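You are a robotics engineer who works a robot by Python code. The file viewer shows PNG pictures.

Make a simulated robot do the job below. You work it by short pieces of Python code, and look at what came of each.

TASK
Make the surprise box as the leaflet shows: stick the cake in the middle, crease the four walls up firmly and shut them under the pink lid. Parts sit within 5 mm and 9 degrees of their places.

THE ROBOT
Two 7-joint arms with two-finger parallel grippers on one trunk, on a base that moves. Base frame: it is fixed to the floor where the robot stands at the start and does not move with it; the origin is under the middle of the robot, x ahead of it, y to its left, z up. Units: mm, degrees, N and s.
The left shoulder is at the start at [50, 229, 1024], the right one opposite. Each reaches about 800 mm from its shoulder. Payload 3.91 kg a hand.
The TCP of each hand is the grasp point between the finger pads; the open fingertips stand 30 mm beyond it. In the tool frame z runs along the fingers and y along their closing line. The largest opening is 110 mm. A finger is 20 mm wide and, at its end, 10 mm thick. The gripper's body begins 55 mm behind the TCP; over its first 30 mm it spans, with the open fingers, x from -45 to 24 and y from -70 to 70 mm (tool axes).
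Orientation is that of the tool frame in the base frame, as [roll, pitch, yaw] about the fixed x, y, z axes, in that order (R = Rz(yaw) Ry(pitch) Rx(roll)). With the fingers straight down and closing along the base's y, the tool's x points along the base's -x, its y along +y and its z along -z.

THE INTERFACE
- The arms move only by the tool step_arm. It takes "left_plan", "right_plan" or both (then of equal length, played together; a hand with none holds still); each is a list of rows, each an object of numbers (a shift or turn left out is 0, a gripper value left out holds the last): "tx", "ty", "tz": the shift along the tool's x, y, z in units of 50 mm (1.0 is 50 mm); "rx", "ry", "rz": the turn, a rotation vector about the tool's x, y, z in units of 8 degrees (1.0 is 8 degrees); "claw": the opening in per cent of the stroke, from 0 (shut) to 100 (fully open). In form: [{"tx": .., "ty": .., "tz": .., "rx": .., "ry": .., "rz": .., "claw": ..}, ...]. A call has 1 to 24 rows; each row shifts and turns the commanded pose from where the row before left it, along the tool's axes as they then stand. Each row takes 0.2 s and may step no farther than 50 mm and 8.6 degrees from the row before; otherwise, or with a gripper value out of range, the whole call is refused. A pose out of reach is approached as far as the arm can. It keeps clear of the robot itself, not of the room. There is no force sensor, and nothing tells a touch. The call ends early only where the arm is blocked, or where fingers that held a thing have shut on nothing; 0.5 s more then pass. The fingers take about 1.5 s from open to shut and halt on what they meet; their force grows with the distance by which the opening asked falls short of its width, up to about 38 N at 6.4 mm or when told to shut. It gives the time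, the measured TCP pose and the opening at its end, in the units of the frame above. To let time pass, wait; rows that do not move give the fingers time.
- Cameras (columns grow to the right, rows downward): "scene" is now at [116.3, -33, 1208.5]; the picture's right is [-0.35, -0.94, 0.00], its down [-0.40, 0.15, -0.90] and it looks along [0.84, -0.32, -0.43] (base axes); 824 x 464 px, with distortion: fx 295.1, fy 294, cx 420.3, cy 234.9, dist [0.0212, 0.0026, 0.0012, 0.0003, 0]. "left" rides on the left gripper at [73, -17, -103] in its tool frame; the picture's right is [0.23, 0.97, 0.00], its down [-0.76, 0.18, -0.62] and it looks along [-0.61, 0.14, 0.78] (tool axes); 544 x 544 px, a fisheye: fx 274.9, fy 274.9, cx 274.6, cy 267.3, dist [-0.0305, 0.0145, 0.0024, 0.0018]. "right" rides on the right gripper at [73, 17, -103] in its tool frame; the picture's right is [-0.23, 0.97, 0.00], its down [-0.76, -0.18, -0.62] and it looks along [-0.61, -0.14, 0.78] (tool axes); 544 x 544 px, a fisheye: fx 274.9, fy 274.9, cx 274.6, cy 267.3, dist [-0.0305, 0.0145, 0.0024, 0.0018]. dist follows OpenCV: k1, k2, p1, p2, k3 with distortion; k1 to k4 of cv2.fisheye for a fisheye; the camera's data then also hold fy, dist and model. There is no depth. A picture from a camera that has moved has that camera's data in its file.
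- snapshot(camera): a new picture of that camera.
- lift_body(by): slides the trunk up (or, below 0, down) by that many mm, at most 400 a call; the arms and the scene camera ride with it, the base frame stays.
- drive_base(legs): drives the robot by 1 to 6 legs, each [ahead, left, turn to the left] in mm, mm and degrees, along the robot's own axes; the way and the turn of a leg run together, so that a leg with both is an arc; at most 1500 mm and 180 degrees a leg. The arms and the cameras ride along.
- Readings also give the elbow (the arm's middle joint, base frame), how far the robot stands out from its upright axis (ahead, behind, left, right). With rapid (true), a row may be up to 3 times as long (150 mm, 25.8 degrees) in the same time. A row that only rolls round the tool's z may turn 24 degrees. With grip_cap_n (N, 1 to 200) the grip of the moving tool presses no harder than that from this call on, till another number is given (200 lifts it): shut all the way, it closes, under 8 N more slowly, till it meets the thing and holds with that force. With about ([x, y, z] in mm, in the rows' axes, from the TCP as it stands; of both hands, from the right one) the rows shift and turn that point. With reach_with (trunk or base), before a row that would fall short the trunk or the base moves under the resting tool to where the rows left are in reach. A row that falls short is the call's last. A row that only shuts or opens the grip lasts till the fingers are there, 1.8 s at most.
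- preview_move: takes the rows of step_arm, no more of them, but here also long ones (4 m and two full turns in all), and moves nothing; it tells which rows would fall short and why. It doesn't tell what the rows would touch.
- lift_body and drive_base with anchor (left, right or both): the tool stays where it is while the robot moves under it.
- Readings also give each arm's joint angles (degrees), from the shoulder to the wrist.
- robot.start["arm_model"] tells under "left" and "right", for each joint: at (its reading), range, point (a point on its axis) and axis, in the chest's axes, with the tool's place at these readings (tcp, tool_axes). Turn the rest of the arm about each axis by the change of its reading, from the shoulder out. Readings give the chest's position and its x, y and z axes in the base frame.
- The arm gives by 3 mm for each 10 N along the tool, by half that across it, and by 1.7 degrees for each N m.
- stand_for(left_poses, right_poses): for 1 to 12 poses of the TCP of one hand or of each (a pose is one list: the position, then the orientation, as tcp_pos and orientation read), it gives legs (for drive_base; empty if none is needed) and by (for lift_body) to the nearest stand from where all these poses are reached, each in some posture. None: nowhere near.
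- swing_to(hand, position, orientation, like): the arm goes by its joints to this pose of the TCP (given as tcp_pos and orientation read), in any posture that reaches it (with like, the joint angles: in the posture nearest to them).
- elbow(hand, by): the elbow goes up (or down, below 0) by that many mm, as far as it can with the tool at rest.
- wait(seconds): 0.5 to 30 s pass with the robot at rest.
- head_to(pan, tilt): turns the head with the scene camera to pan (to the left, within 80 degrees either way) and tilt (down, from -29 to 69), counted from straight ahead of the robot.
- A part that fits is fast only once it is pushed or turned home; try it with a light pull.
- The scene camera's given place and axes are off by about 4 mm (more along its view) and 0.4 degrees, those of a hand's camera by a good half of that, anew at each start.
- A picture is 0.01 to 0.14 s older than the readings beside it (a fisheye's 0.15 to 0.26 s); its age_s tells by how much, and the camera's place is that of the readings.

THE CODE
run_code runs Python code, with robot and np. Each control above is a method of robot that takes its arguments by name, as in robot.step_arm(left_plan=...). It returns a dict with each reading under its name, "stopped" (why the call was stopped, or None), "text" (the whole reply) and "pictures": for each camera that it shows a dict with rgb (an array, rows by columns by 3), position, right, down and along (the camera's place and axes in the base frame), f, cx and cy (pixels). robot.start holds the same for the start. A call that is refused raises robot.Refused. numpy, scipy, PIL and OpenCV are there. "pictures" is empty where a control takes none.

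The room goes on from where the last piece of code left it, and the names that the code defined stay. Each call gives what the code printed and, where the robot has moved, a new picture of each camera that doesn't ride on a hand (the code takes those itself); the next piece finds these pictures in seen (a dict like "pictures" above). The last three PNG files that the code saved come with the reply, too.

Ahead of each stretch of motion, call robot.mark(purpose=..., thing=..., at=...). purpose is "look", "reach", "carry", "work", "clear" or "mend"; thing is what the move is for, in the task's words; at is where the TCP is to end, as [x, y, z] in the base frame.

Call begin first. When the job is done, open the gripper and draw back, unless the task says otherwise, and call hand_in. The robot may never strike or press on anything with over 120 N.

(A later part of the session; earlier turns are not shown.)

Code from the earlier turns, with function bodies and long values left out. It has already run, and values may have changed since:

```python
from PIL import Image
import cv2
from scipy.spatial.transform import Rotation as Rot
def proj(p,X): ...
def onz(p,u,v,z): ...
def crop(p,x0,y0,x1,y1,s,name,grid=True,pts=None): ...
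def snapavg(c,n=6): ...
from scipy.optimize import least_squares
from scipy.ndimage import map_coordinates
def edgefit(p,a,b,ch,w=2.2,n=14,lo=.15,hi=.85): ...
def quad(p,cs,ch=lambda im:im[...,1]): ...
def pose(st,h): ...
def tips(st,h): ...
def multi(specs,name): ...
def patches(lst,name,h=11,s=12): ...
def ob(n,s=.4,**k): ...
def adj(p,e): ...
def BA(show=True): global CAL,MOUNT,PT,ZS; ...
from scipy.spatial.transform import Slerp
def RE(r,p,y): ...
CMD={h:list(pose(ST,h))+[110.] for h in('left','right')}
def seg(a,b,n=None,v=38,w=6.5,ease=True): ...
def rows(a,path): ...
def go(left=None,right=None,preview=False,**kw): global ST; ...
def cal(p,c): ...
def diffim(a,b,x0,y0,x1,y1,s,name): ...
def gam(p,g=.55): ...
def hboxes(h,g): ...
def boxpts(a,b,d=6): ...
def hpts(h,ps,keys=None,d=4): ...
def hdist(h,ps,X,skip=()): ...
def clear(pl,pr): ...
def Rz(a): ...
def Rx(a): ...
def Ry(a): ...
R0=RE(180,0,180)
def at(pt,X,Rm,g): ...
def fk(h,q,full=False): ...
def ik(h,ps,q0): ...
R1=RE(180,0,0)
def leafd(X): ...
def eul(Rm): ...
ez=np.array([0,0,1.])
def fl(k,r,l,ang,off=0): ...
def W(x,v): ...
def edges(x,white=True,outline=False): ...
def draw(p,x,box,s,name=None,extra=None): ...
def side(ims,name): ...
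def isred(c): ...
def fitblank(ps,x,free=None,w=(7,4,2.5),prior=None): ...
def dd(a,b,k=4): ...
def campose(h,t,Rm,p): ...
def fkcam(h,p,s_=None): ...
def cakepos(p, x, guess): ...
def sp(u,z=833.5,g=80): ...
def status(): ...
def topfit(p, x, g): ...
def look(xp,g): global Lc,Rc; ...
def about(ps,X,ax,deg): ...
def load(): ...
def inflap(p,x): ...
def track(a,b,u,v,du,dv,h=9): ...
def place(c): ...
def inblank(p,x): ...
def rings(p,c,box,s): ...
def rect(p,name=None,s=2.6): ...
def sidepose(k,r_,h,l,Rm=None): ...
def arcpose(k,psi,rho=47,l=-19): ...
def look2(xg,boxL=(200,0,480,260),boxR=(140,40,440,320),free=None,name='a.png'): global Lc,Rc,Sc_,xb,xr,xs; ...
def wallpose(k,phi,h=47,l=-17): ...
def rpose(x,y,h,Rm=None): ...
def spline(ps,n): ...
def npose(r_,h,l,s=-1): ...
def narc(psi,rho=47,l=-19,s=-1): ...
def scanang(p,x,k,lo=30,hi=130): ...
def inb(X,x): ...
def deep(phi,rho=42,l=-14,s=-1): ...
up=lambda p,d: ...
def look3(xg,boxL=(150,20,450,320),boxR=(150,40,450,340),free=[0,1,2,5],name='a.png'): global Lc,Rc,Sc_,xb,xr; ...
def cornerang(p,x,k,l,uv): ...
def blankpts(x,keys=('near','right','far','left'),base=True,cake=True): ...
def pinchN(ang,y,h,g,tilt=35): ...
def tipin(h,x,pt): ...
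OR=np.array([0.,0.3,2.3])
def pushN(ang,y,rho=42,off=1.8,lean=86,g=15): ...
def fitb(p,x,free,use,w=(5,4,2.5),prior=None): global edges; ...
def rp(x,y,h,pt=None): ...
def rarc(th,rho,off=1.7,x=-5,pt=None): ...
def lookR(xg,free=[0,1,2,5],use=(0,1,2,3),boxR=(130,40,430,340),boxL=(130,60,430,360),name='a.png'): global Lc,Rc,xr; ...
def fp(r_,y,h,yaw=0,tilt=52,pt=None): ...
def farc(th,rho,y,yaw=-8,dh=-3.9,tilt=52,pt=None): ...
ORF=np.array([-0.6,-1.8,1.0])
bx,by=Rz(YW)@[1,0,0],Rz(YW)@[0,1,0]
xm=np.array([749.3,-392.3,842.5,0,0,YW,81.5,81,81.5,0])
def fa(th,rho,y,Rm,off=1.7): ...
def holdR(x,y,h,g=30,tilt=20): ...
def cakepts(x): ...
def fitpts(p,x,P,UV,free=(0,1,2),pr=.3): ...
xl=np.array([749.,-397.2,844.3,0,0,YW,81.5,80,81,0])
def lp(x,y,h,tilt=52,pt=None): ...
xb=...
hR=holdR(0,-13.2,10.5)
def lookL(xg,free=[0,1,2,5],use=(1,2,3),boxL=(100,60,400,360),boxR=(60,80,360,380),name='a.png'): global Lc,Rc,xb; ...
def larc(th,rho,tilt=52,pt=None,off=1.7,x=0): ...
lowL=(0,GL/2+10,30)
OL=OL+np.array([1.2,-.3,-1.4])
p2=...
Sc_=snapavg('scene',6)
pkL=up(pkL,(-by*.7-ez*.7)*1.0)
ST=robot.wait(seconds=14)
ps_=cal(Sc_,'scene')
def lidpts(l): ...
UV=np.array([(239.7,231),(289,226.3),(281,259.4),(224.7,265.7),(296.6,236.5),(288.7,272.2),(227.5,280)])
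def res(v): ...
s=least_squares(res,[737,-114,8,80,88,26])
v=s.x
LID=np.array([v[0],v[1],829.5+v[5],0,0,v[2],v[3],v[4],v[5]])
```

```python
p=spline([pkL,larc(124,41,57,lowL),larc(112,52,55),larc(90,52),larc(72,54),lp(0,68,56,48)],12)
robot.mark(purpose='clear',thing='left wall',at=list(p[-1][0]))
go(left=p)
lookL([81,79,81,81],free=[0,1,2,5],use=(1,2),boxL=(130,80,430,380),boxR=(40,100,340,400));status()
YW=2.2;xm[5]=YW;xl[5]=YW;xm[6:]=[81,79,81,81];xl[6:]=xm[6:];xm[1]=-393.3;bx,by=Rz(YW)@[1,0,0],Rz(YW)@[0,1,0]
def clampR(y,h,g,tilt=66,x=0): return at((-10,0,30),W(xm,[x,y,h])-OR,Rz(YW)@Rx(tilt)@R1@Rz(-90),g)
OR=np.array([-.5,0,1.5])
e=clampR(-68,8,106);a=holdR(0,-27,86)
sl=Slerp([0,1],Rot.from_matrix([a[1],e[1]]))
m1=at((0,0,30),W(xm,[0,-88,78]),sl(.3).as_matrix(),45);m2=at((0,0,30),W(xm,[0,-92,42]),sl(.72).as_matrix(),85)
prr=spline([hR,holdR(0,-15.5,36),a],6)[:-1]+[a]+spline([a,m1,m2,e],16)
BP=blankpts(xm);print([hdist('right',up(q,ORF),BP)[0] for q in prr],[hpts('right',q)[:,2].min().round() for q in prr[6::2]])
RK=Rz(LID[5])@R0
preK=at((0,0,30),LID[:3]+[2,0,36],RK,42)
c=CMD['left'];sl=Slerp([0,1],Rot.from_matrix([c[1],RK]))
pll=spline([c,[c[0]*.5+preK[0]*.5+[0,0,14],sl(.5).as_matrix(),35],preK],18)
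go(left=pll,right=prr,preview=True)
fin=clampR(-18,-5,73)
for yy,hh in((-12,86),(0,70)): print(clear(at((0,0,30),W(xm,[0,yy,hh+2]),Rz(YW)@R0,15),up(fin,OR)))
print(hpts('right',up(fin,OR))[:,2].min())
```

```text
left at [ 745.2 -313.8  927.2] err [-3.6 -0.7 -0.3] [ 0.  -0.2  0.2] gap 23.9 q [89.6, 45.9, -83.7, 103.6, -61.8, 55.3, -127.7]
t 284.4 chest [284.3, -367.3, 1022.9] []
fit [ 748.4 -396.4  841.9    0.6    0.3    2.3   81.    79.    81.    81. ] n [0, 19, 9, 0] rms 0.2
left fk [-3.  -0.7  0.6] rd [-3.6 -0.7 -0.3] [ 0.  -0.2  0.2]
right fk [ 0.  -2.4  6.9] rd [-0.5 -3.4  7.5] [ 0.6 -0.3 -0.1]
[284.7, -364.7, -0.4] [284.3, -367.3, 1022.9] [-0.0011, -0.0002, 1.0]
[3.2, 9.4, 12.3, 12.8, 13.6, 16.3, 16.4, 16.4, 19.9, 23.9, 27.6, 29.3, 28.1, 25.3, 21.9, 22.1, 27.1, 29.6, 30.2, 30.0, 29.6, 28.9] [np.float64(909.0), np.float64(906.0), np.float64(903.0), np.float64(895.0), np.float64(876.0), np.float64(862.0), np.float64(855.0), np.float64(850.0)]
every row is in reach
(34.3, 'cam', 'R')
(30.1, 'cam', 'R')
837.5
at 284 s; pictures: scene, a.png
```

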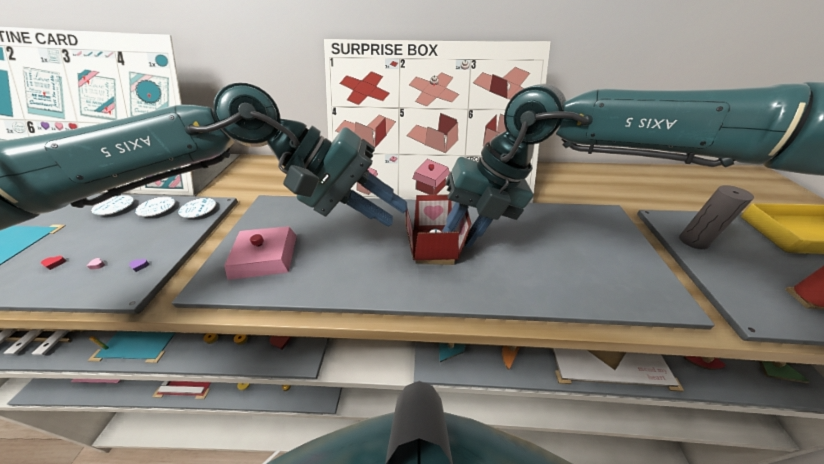

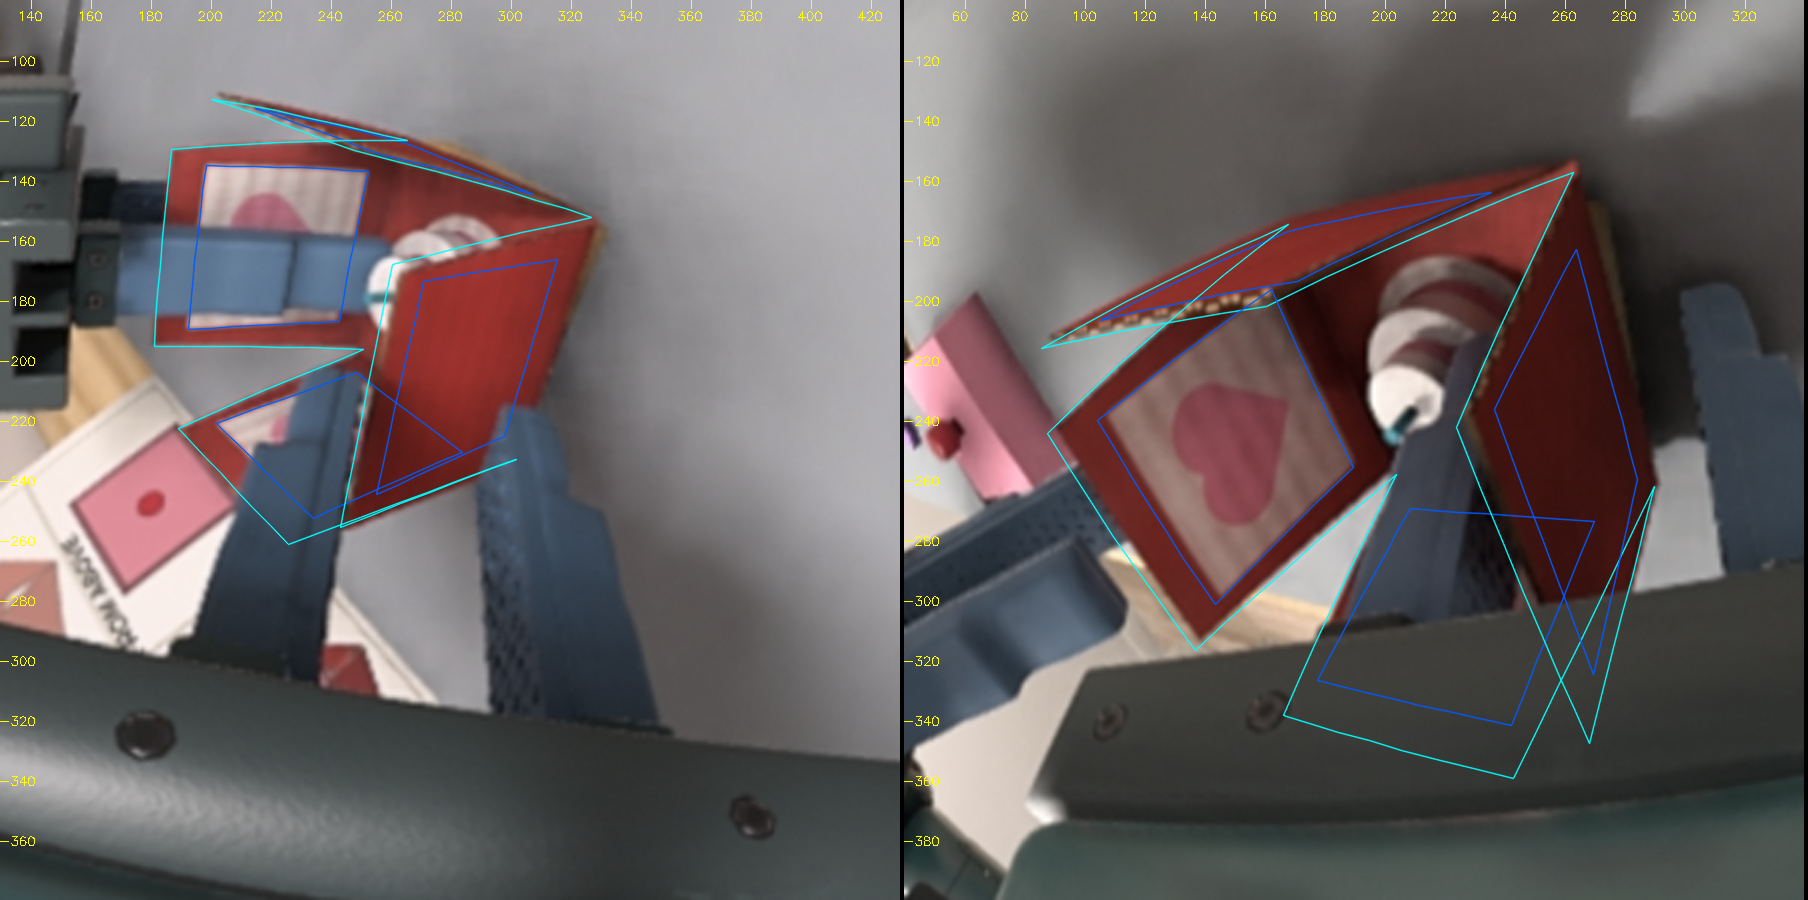

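```python
robot.mark(purpose='reach',thing='pink lid',at=list(LID[:3]+[0,0,32]))
pll=spline([c,[c[0]*.5+preK[0]*.5+[0,0,14],sl(.5).as_matrix(),35],preK],21)
go(left=pll,right=prr)
Lc=snapavg('left',4);Rc=snapavg('right',4)
def drawlid(p,l,box,s,name=None,im=None,extra=None):
    x0,y0,x1,y1=box
    if im is None: crop(p,x0,y0,x1,y1,s,'_t.bmp',pts=extra);im=np.array(Image.open('_t.bmp'))
    P=W(l,lidpts(l))
    for i,j in[(0,1),(1,2),(2,3),(3,0),(4,5),(5,6),(6,7),(7,4),(0,4),(1,5),(2,6),(3,7)]:
        uv=(proj(p,np.linspace(P[i],P[j],8))-[x0-.5,y0-.5])*s;cv2.polylines(im,[uv.round().astype(np.int32)],False,(0,255,0),1,cv2.LINE_AA)
    if name: Image.fromarray(im).save(name)
    return im
drawlid(fkcam('left',Lc),LID,(160,80,400,300),4,'a.png')
xr=fitb(fkcam('right',Rc),xm,[0,1,2,5],(0,2,3),w=(5,4,2.5),prior=[.15]*10)
draw(fkcam('right',Rc),xr,(130,60,430,300),4,'b.png');status();print(ST['right_elbow'])
```

```text
left at [ 735.  -116.7  922.9] err [-0.5 -1.3  0.9] [ 0.2 -0.1  0. ] gap 41.7 q [107.0, 53.6, -95.7, 103.3, -78.5, 95.5, -120.7]
right at [ 753.  -483.7  870. ] err [-0.3  0.9 -0.3] [-0.2  0.   0.1] gap 105.8 q [69.5, 54.4, -76.0, 96.5, -40.9, 54.7, -73.6]
t 289.4 chest [284.2, -367.8, 1025.4] []
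fit [ 748.2 -392.8  843.4    0.     0.     1.8   81.    79.    81.    81. ] n [14, 0, 22, 19] rms 0.93
left fk [-0.5 -2.   2.7] rd [-0.5 -1.3  0.9] [ 0.2 -0.1  0. ]
right fk [-1.6 -0.5  1.1] rd [-0.3  0.9 -0.3] [-0.2  0.   0.1]
[284.7, -364.7, -0.4] [284.2, -367.8, 1025.4] [-0.0001, 0.0, 1.0]
[520.7, -838.0, 957.8]
at 289 s; pictures: scene, a.png, b.png
```

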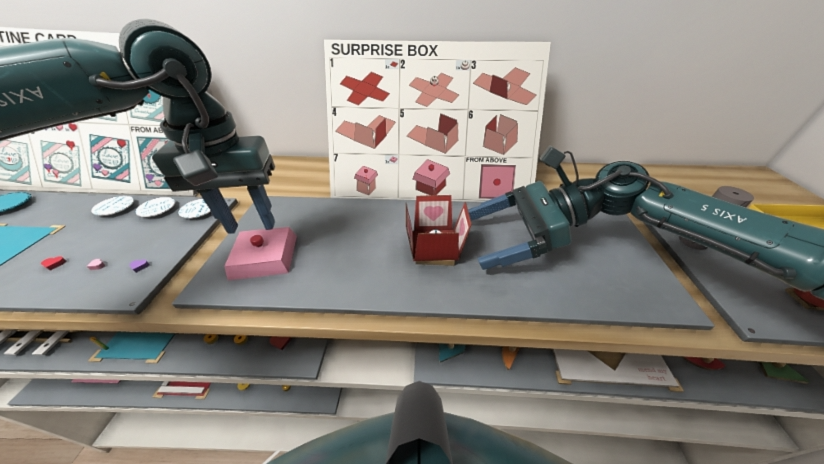

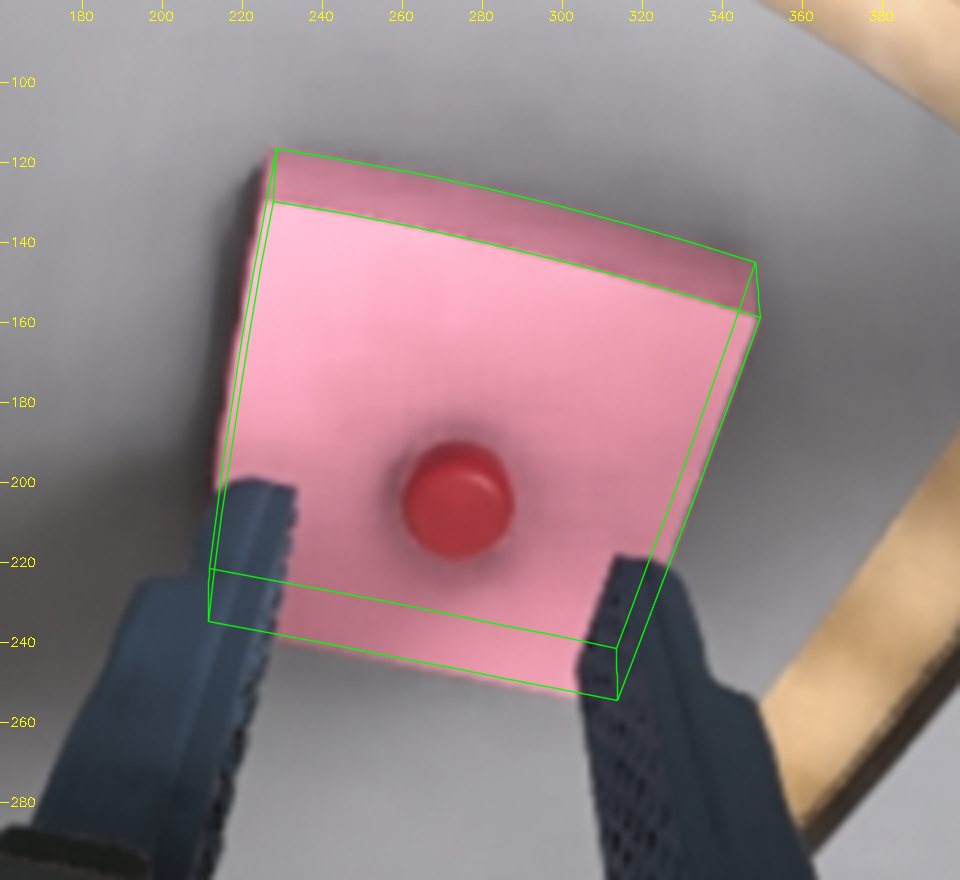

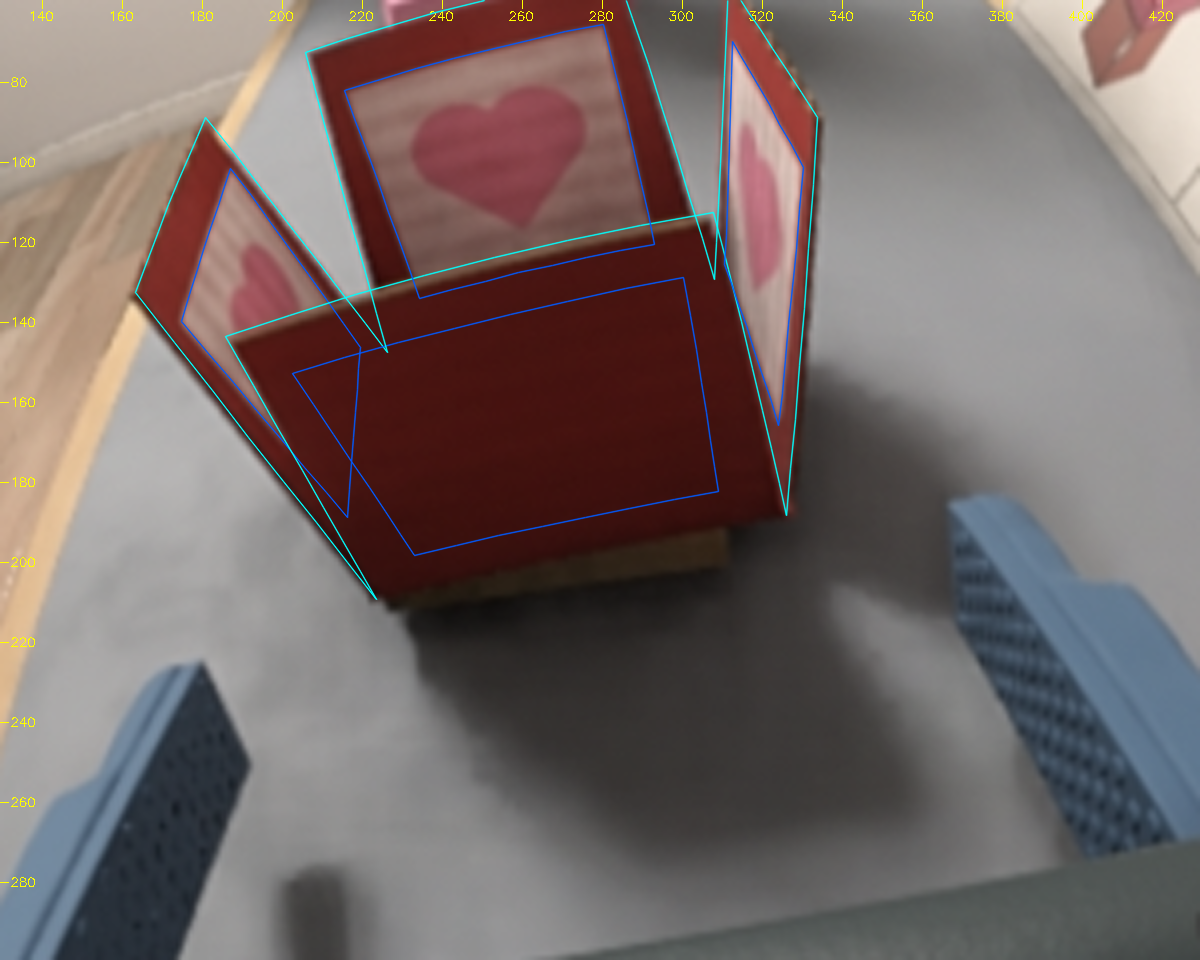

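```python
pl=fkcam('left',Lc);pr_=fkcam('right',Rc)
K=onz(pl,274.2,205.5,LID[2]+12.5);print('knob',K.round(1))
LID2=fitpts(pl,LID,lambda z:lidpts(z)[[2,3,6,7]],np.array([(226.8,130),(349.6,159),(228,116.3),(348.3,144.8)]),free=(0,1,2,5))
print('block',[inb(onz(pr_,u,v,xr[2]-13.5),xr).round(1) for u,v in((228,213),(312,200.5))],'R',tipin('right',xr,(-10,0,30)))
tl,Rl=fk('left',ST['left_joint angles'])[:2];OLk=tl-CMD['left'][0];print(OLk)
gK=at((0,0,30),np.r_[(K[:2]+LID2[:2])/2,LID2[2]+2.8]-OLk,RK,24)
rt=tipin('right',xr,(-10,0,30));OR=OR+Rz(YW)@(rt-[0,-68,8])*.7;print(OR)
YW=2.0;xm[5]=YW
fin=clampR(-16,-5.5,92)
prr=spline([CMD['right'],clampR(-40,-2,102),fin],7)
print([hdist('right',up(q,OR),blankpts(xm))[0] for q in prr])
go(left=seg(CMD['left'],gK,7),right=prr)
Lc=snapavg('left',3);Rc=snapavg('right',3)
xr=fitb(fkcam('right',Rc),xr,[0,1,2,5],(0,2,3),w=(4,3,2.5),prior=[.15]*10);print('R',tipin('right',xr,(-10,0,30)),'L',tipin('left',LID2,(0,0,30)))
side([drawlid(fkcam('left',Lc),LID2,(130,80,430,380),3),draw(fkcam('right',Rc),xr,(110,60,410,360),3)],'a.png');status()
```

```text
knob [ 733.9 -116.2  868.5]
fit [ 733.4 -115.6  857.1    0.     0.     9.4   78.2   87.3   26.5] [ 0.2 -0.2 -0.1 -0.2 -0.1  0.2 -0.   0.2]
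block [array([-36.7, -27.6, -13.5]), array([ 24.8, -32. , -13.5])] R [  0.5 -69.    6.6]
[-0.54032124 -1.97829823  2.70742282]
[-0.12338651 -0.68604831  0.52      ]
[24.2, 19.0, 13.7, 11.8, 9.6, 7.8, 6.4]
left at [ 732.8 -115.3  887.5] err [-1.4 -1.4  0.3] [ 0.3 -0.1  0.1] gap 23.9 q [103.2, 54.9, -97.1, 105.5, -81.9, 91.8, -120.1]
right at [ 751.4 -431.8  859.2] err [0.6 0.1 1.4] [-0.2  0.1  0.4] gap 91.4 q [69.6, 47.9, -78.1, 97.2, -45.3, 48.5, -69.2]
t 292.0 chest [284.2, -367.7, 1025.4] []
fit [ 747.9 -391.9  843.     0.     0.     1.9   81.    79.    81.    81. ] n [14, 0, 28, 13] rms 0.51
R [  1.1 -17.2  -4.5] L [-1.3  1.   1.5]
left fk [-2.2 -1.   1.4] rd [-1.4 -1.4  0.3] [ 0.3 -0.1  0.1]
right fk [-0.2 -0.3  2.1] rd [0.6 0.1 1.4] [-0.2  0.1  0.4]
[284.7, -364.7, -0.4] [284.2, -367.7, 1025.4] [0.0, 0.0, 1.0]
at 292 s; pictures: scene, a.png
```

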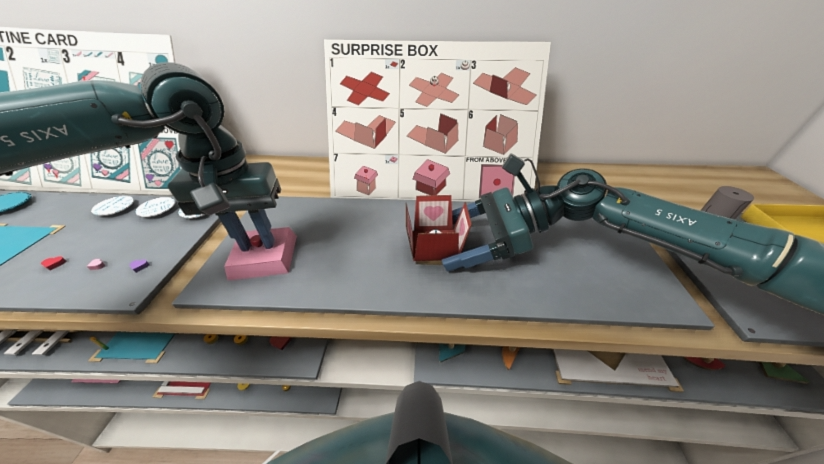

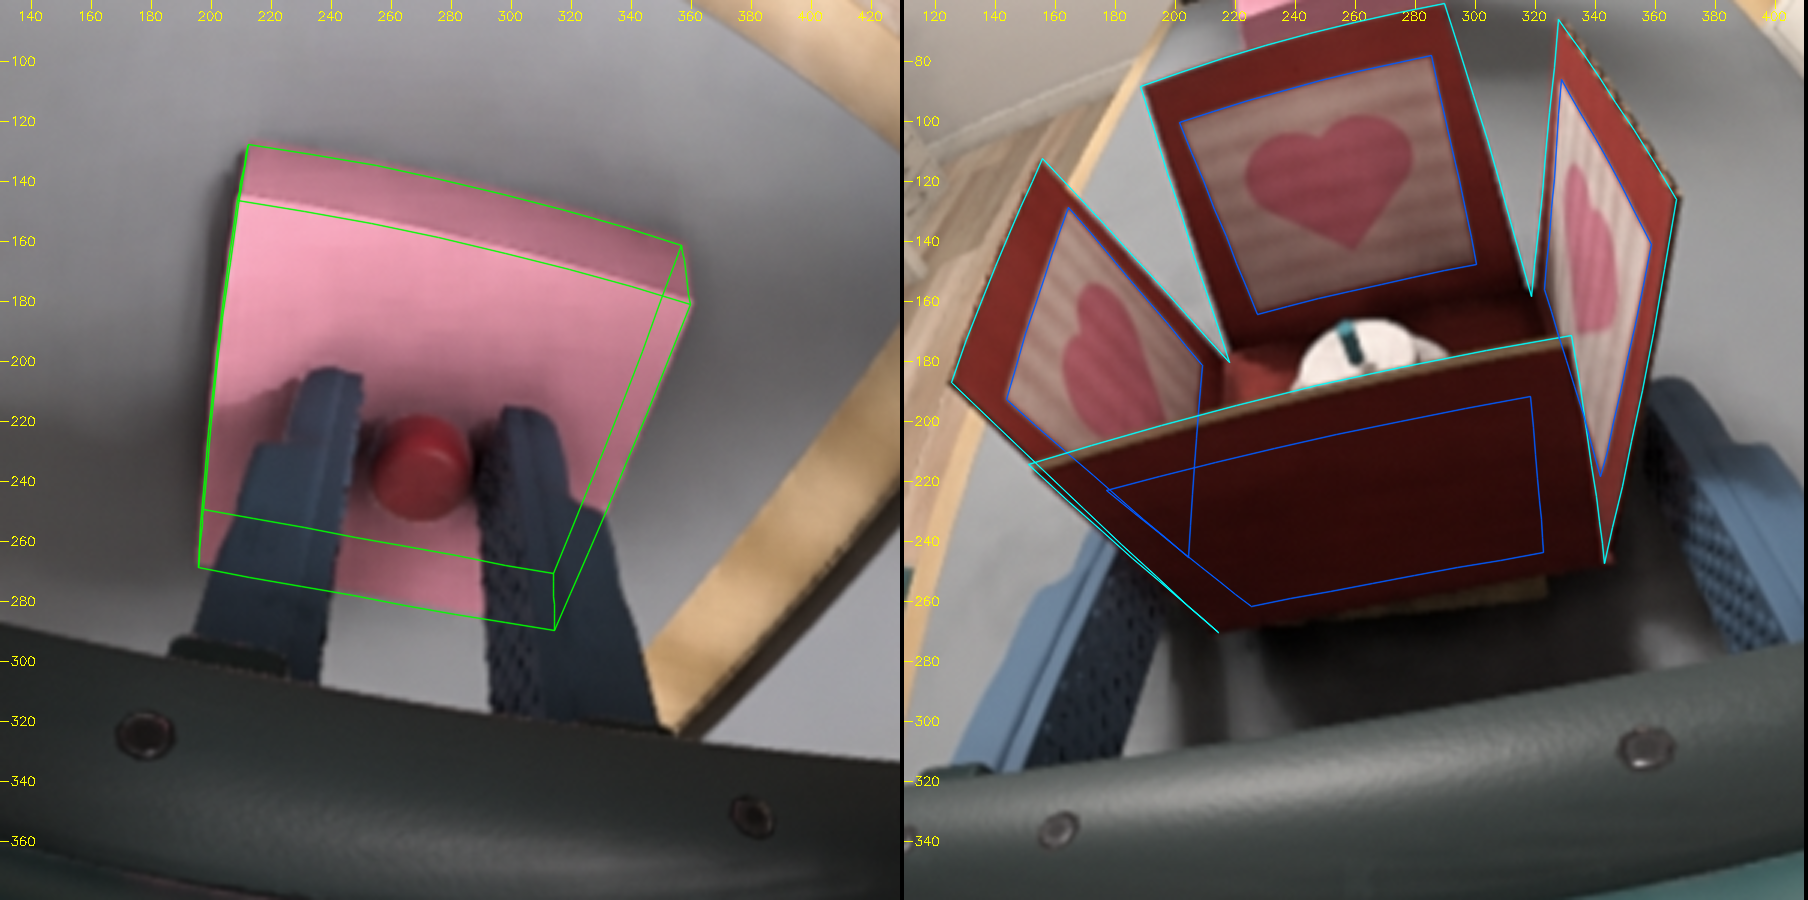

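```python
cl=up(fin,[-1.3,0,0]);cl[2]=62
gk=up(gK,[0.6,0,0.3]);gk[2]=0
robot.mark(purpose='work',thing='pink lid and walls (grip)',at=list(gk[0]))
go(left=[gk]*7,right=[cl]*7,grip_cap_n=13)
Lc=snapavg('left',3);Rc=snapavg('right',3);xr[6:]=[90,79,90,81]
xr=fitb(fkcam('right',Rc),xr,[0,1,2,5,6,8,9],(0,2,3),w=(5,3,2.5),prior=[.15]*6+[.02]*4);print('R',tipin('right',xr,(-10,0,30)),'L',tipin('left',LID2,(0,0,30)))
side([drawlid(fkcam('left',Lc),LID2,(130,80,430,380),3),draw(fkcam('right',Rc),xr,(110,40,410,340),3)],'a.png');status()
```

```text
left at [ 734.4 -113.3  887. ] err [-0.4  0.6 -0.5] [ 0.3 -0.1  0.1] gap 16.8 q [103.2, 54.9, -97.0, 105.3, -81.9, 91.8, -120.4]
right at [ 749.8 -433.2  857.9] err [ 0.3 -1.3  0.1] [-0.2  0.1 -0.2] gap 72.2 q [69.4, 48.6, -78.1, 98.2, -45.6, 47.7, -68.7]
t 293.9 chest [284.2, -367.8, 1025.4] []
fit [ 750.7 -391.1  840.8    0.     0.     8.4   90.    79.    96.1   60.9] n [0, 0, 12, 14] rms 0.81
R [ -5.9 -18.8  -2.4] L [-0.2  1.1  2.2]
left fk [-1.8 -0.8  1.8] rd [-0.4  0.6 -0.5] [ 0.3 -0.1  0.1]
right fk [-1.1 -1.9  2. ] rd [ 0.3 -1.3  0.1] [-0.2  0.1 -0.2]
[284.7, -364.7, -0.4] [284.2, -367.8, 1025.4] [0.0, 0.0, 1.0]
at 294 s; pictures: scene, a.png
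```

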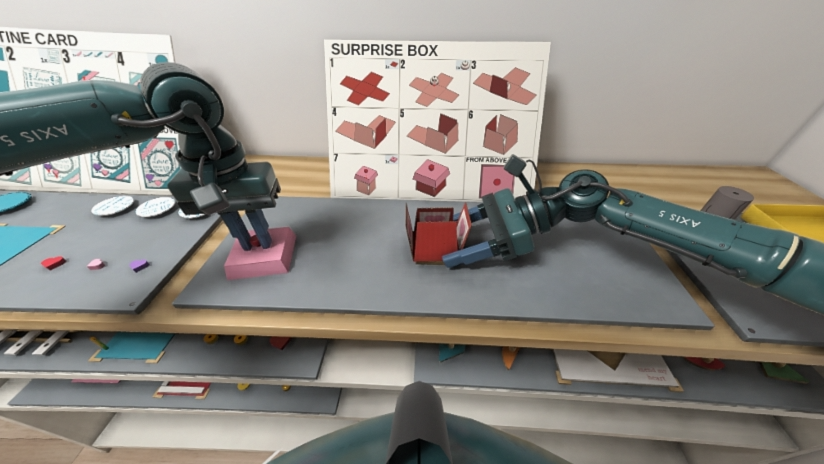

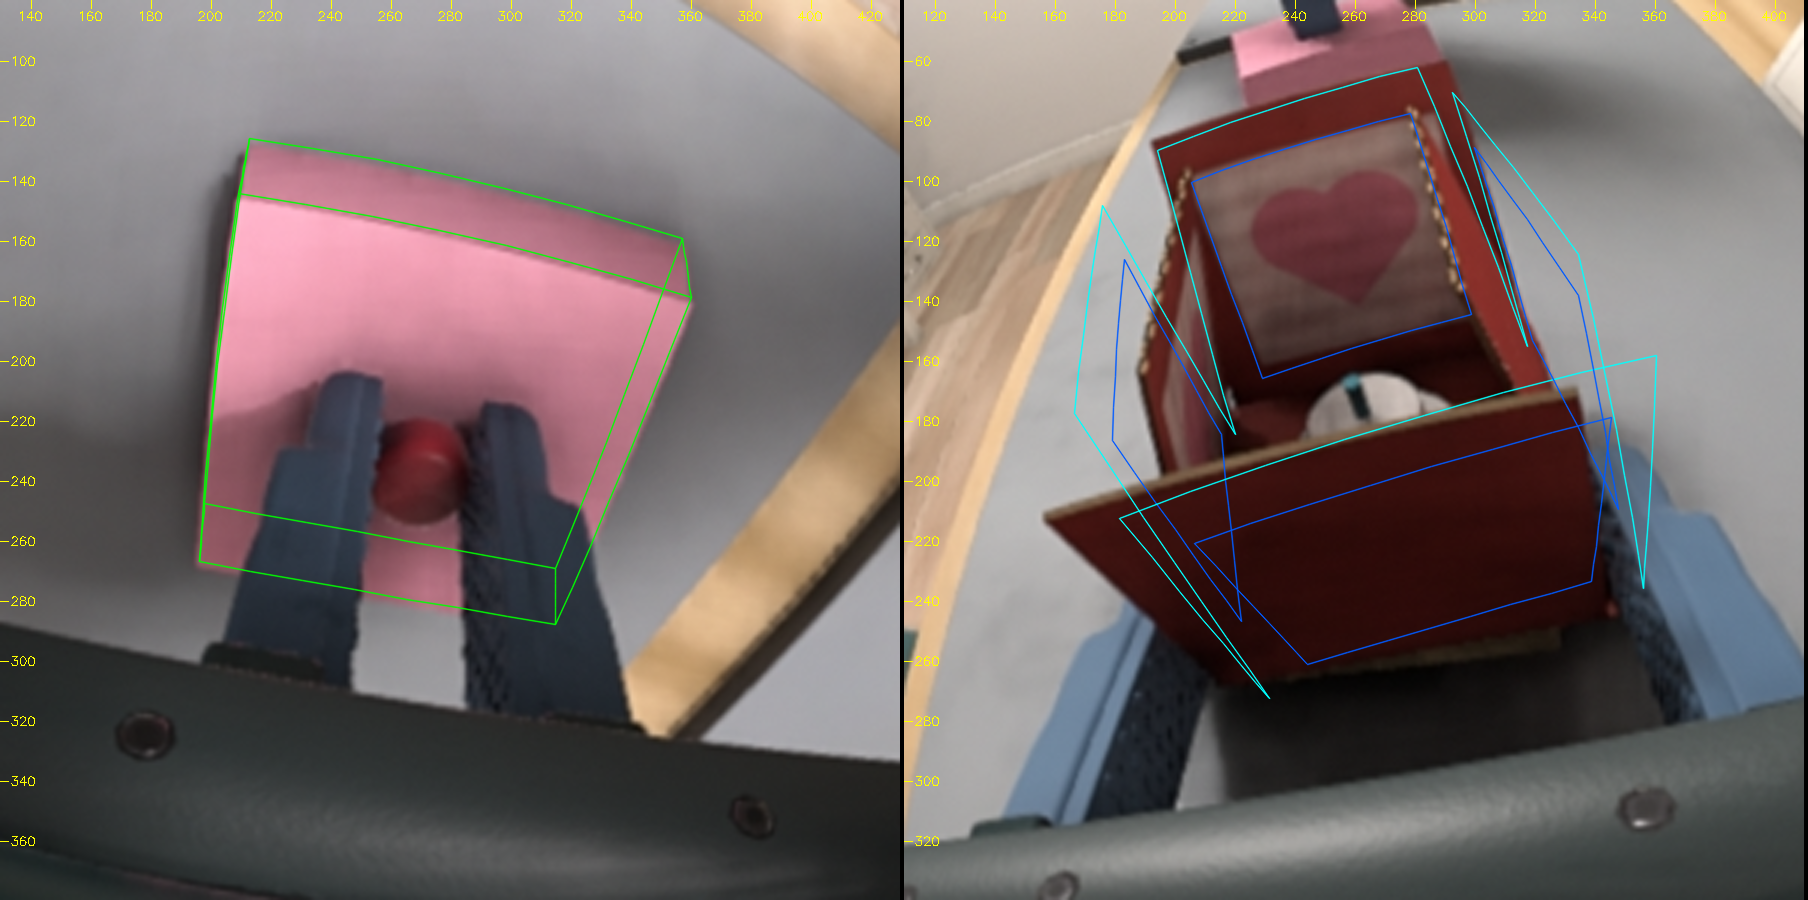

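```python
go(right=[cl]*3,grip_cap_n=4)
Rc=snapavg('right',3);xr=np.array([748.3,-392.5,843,0,0,2,90,79,90,81])
draw(fkcam('right',Rc),xr,(110,40,410,300),4,'a.png');status()
```

```text
right at [ 749.9 -433.2  857.8] err [ 0.4 -1.3 -0. ] [-0.2  0.  -0.2] gap 72.5 q [69.4, 48.6, -78.1, 98.1, -45.5, 47.9, -68.8]
t 294.7 chest [284.2, -367.7, 1025.4] []
left fk [-1.8 -0.7  1.8] rd [-0.3  0.6 -0.5] [ 0.3 -0.1  0.1]
right fk [-1.2 -2.2  1.8] rd [ 0.4 -1.3 -0. ] [-0.2  0.  -0.2]
[284.7, -364.7, -0.4] [284.2, -367.7, 1025.4] [0.0, 0.0, 1.0]
at 295 s; pictures: scene, a.png
```

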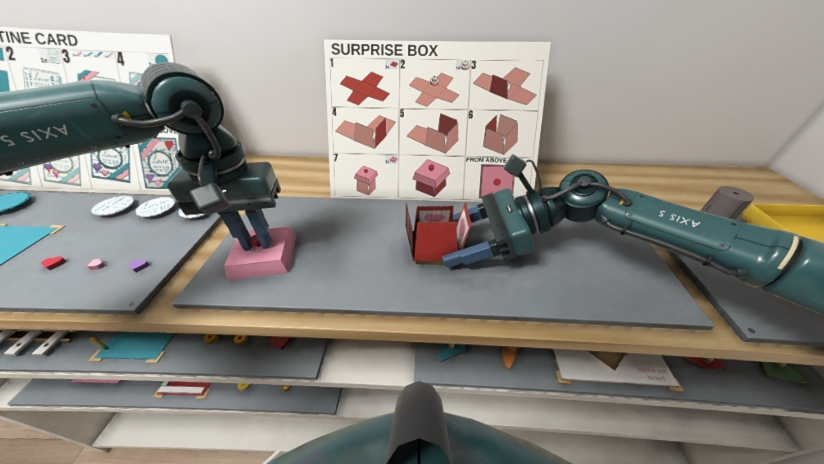

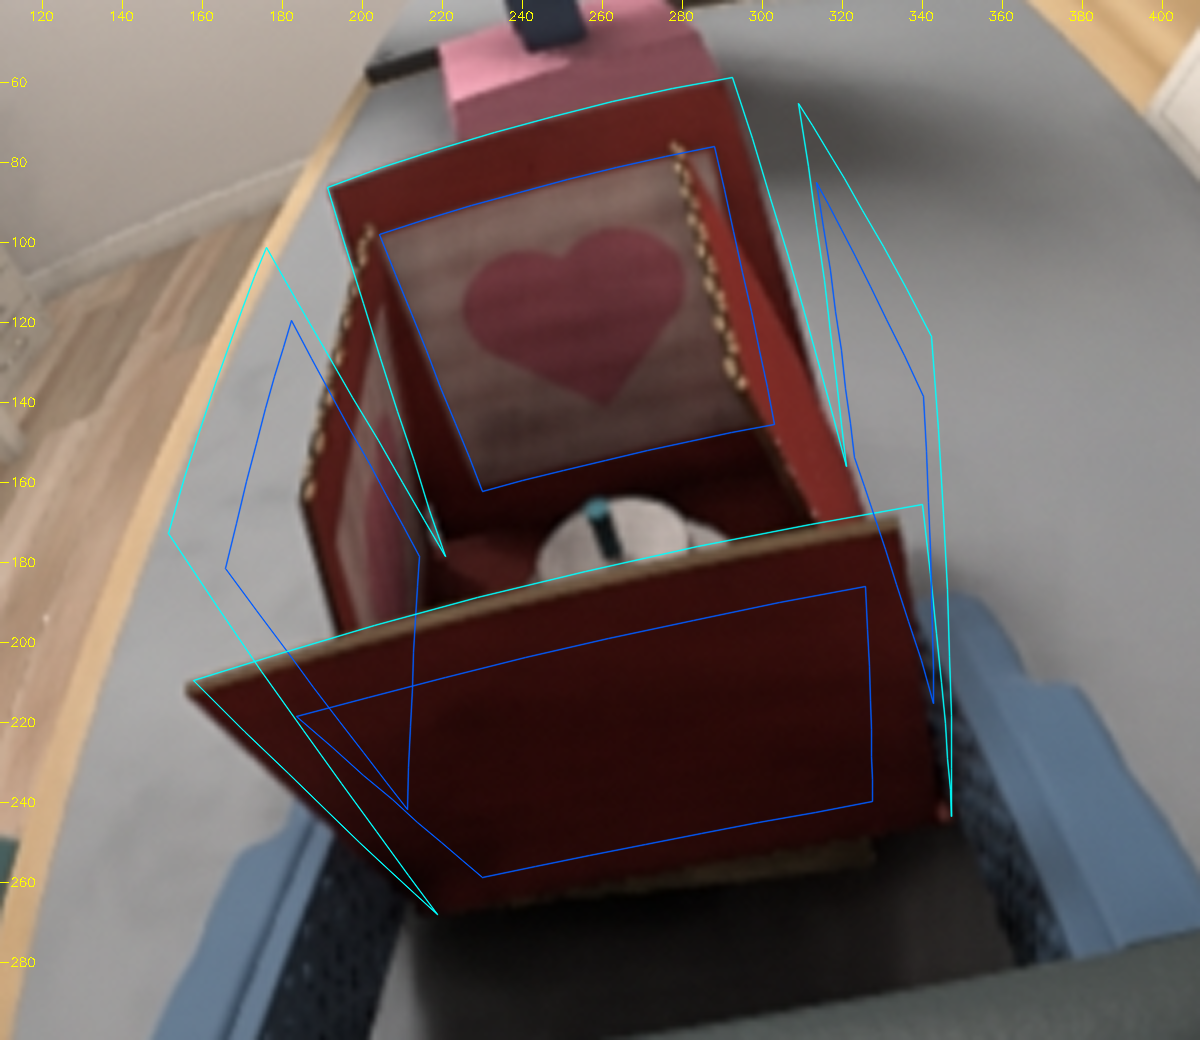

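```python
robot.mark(purpose='mend',thing='near and far walls (lighter grip)',at=list(cl[0]))
o=[cl[0],cl[1],76.5]
go(right=[o],grip_cap_n=3)
go(right=[cl]*3,grip_cap_n=3)
Rc=snapavg('right',3)
draw(fkcam('right',Rc),xr,(110,40,410,300),4,'a.png');status()
```

```text
right at [ 749.9 -433.2  857.8] err [ 0.4 -1.3 -0. ] [-0.2  0.  -0.1] gap 76.5 q [69.4, 48.6, -78.1, 98.1, -45.5, 47.9, -68.8]
t 295.3 chest [284.2, -367.7, 1025.4] []
right at [ 749.8 -433.3  857.9] err [ 0.3 -1.4  0.1] [-0.2  0.  -0.1] gap 72.5 q [69.4, 48.6, -78.1, 98.1, -45.5, 47.9, -68.8]
t 296.7 chest [284.2, -367.7, 1025.4] []
left fk [-1.8 -0.7  1.8] rd [-0.3  0.6 -0.5] [ 0.3 -0.1  0.1]
right fk [-1.2 -2.2  1.8] rd [ 0.3 -1.4  0.1] [-0.2  0.  -0.1]
[284.7, -364.7, -0.4] [284.2, -367.7, 1025.4] [0.0, 0.0, 1.0]
at 297 s; pictures: scene, a.png
```

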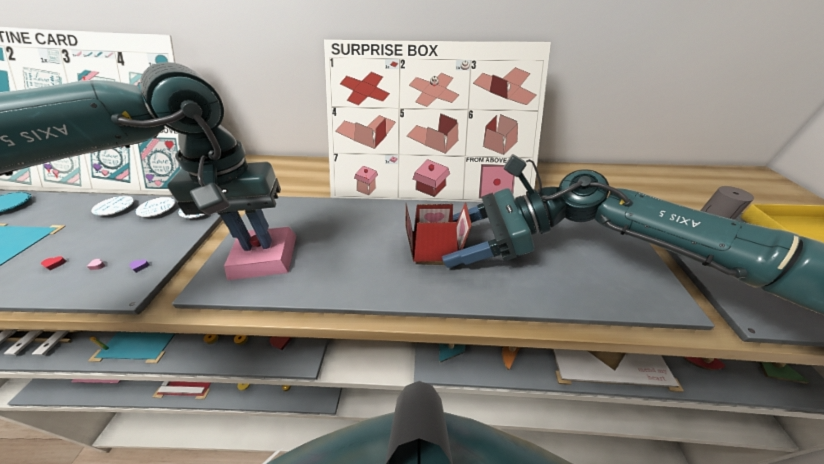

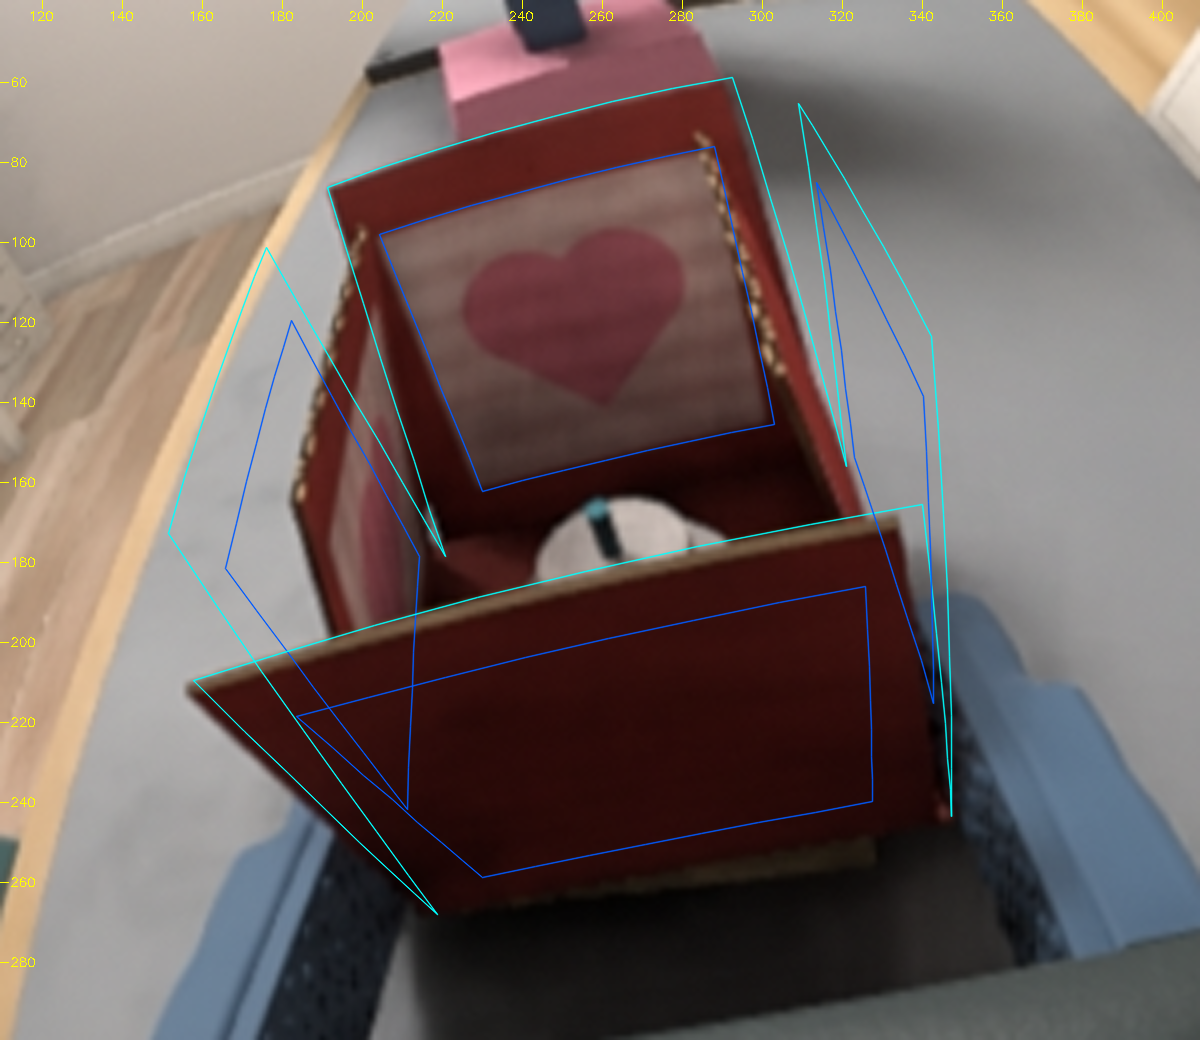

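```python
o=[cl[0],cl[1],75.6]
go(right=[o])
Rc=snapavg('right',3)
draw(fkcam('right',Rc),xr,(110,40,410,300),4,'a.png');status()
```

```text
right at [ 749.9 -433.3  857.9] err [ 0.4 -1.4  0.1] [-0.2  0.  -0.1] gap 75.2 q [69.4, 48.6, -78.1, 98.1, -45.5, 47.9, -68.8]
t 297.7 chest [284.2, -367.7, 1025.4] []
left fk [-1.8 -0.7  1.8] rd [-0.3  0.6 -0.5] [ 0.3 -0.1  0.1]
right fk [-1.2 -2.2  1.8] rd [ 0.4 -1.4  0.1] [-0.2  0.  -0.1]
[284.7, -364.7, -0.4] [284.2, -367.7, 1025.4] [0.0, 0.0, 1.0]
at 298 s; pictures: scene, a.png
```

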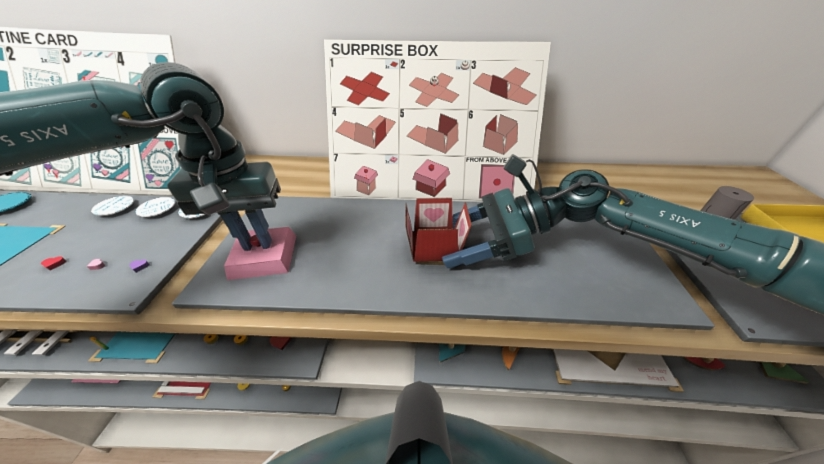

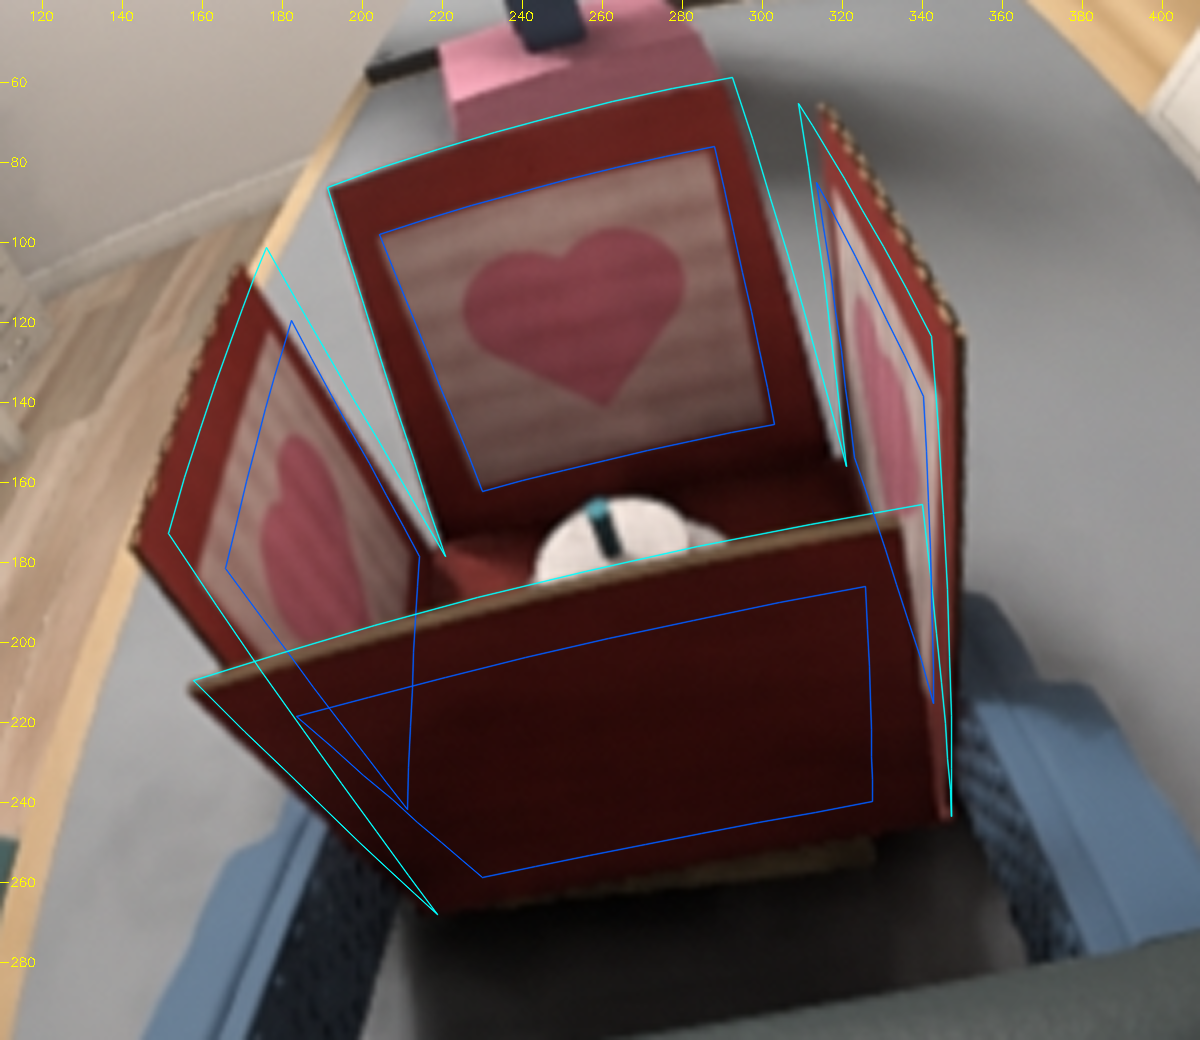

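```python
xr=fitb(fkcam('right',Rc),np.r_[xr[:6],87.5,79,87.5,81],[0,1,2,5,6,8,9],(0,2,3),w=(4,3,2.5),prior=[.15]*6+[.02]*4)
Lc=snapavg('left',3);pl=fkcam('left',Lc)
def fitlid(p,l,E,free=(0,1,2,5),w=(5,3,2),pr=.1,thr=2.5):
    l=l.copy();free=list(free);l0=l[free].copy();im=p['rgb'].astype(float)
    for wd in w:
        P=W(l,lidpts(l));M=[]
        for i,j,f0,f1 in E:
            for f in np.linspace(f0,f1,9):
                c,c2=proj(p,[P[i]+(P[j]-P[i])*f,P[i]+(P[j]-P[i])*(f+.02)]);d=(c2-c)/np.linalg.norm(c2-c);n=np.array([-d[1],d[0]])
                s=np.arange(-wd-1.5,wd+1.51,.25);q=c+s[:,None]*n
                v=np.stack([map_coordinates(im[...,k],[q[:,1],q[:,0]],order=1) for k in range(3)],1)
                g=np.convolve(np.linalg.norm(np.gradient(v,axis=0),axis=1),np.ones(5)/5,'same');k=6+np.argmax(g[6:-6])
                if g[k]<thr: continue
                gg=np.clip(g[k-5:k+6]-.5*g[k],0,None);M.append((i,j,f,c+n*(gg@s[k-5:k+6])/gg.sum(),n))
        def res(y):
            z=l.copy();z[free]=y;P=W(z,lidpts(z))
            return np.r_[((proj(p,[P[i]+(P[j]-P[i])*f for i,j,f,c,n in M])-[m[3] for m in M])*[m[4] for m in M]).sum(1),pr*(y-l0)]
        s_=least_squares(res,l[free],loss='soft_l1',f_scale=.5);l[free]=s_.x
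    print('lid',l.round(1),len(M),np.sqrt(np.mean(s_.fun**2)).round(2));return l
EL=[(2,3,.08,.92),(6,7,.08,.92),(3,0,.08,.5),(2,1,.08,.85),(1,0,.48,.7)]
LID3=fitlid(pl,LID2,EL)
def lidT(l):
    t,Rm=fk('left',ST['left_joint angles'])[:2];Rl=Rot.from_euler('xyz',l[3:6],degrees=True).as_matrix();return Rm.T@(l[:3]-t),Rm.T@Rl
Tt,TR=lidT(LID3);print(Tt.round(1),np.degrees(Rot.from_matrix(R0@TR).as_rotvec()).round(1))
xl=np.array([748.3,-396.6,843.5,0,0,xr[5],87.5,79,87.5,81]);OL=np.array([-2,-.7,1.7]);AI=41.8
def lidpose(y,h,tilt,x=0,dyaw=0,dp=0,g=0):
    Rl=Rz(xl[5]+dyaw)@Rx(tilt)@Ry(dp);c=W(xl,[x,y,h])-Rl@[0,-AI,-26.5];Rm=Rl@TR.T
    return [c-Rm@Tt-OL,Rm,g]
S0=lidpose(-56,77,11);actR=[o[0]+[-1,-6,1.8],o[1],75]
print([clear([q[0]+OL,q[1],17],actR) for q in(S0,lidpose(-57,59,11),lidpose(-31,59,0),lidpose(-AI,43,0))])
c=CMD['left']
pth=spline([c,up(c,[0,-4,35]),lidpose(110,82,3),lidpose(0,90,8),S0],20)
print([inb(q[0]+OL+q[1]@(Tt+TR@[0,-43.7,-26.5]),xl).round().tolist() for q in pth]);go(left=pth,preview=True);
```

```text
fit [ 747.7 -392.   842.7    0.     0.     1.9   86.9   79.    87.8   82.2] n [13, 0, 18, 10] rms 0.57
lid [ 734.3 -115.3  858.3    0.     0.     9.1   78.2   87.3   26.5] 45 0.23
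[-1.1 -1.  31. ] [-0.2  0.1 -0.3]
[(32.2, 'fin-', 'L'), (19.1, 'cam', 'R'), (47.9, 'cam', 'R'), (30.0, 'cam', 'R')]
[[0.0, 238.0, -2.0], [0.0, 237.0, 9.0], [0.0, 235.0, 20.0], [-0.0, 231.0, 30.0], [-0.0, 220.0, 41.0], [-0.0, 203.0, 52.0], [-0.0, 180.0, 62.0], [0.0, 155.0, 71.0], [0.0, 129.0, 78.0], [0.0, 106.0, 82.0], [0.0, 85.0, 85.0], [0.0, 64.0, 87.0], [0.0, 43.0, 89.0], [0.0, 23.0, 90.0], [0.0, 5.0, 90.0], [-0.0, -11.0, 89.0], [-0.0, -26.0, 87.0], [-0.0, -38.0, 83.0], [-0.0, -49.0, 80.0], [-0.0, -58.0, 77.0]]
every row is in reach
at 298 s; pictures: scene
```

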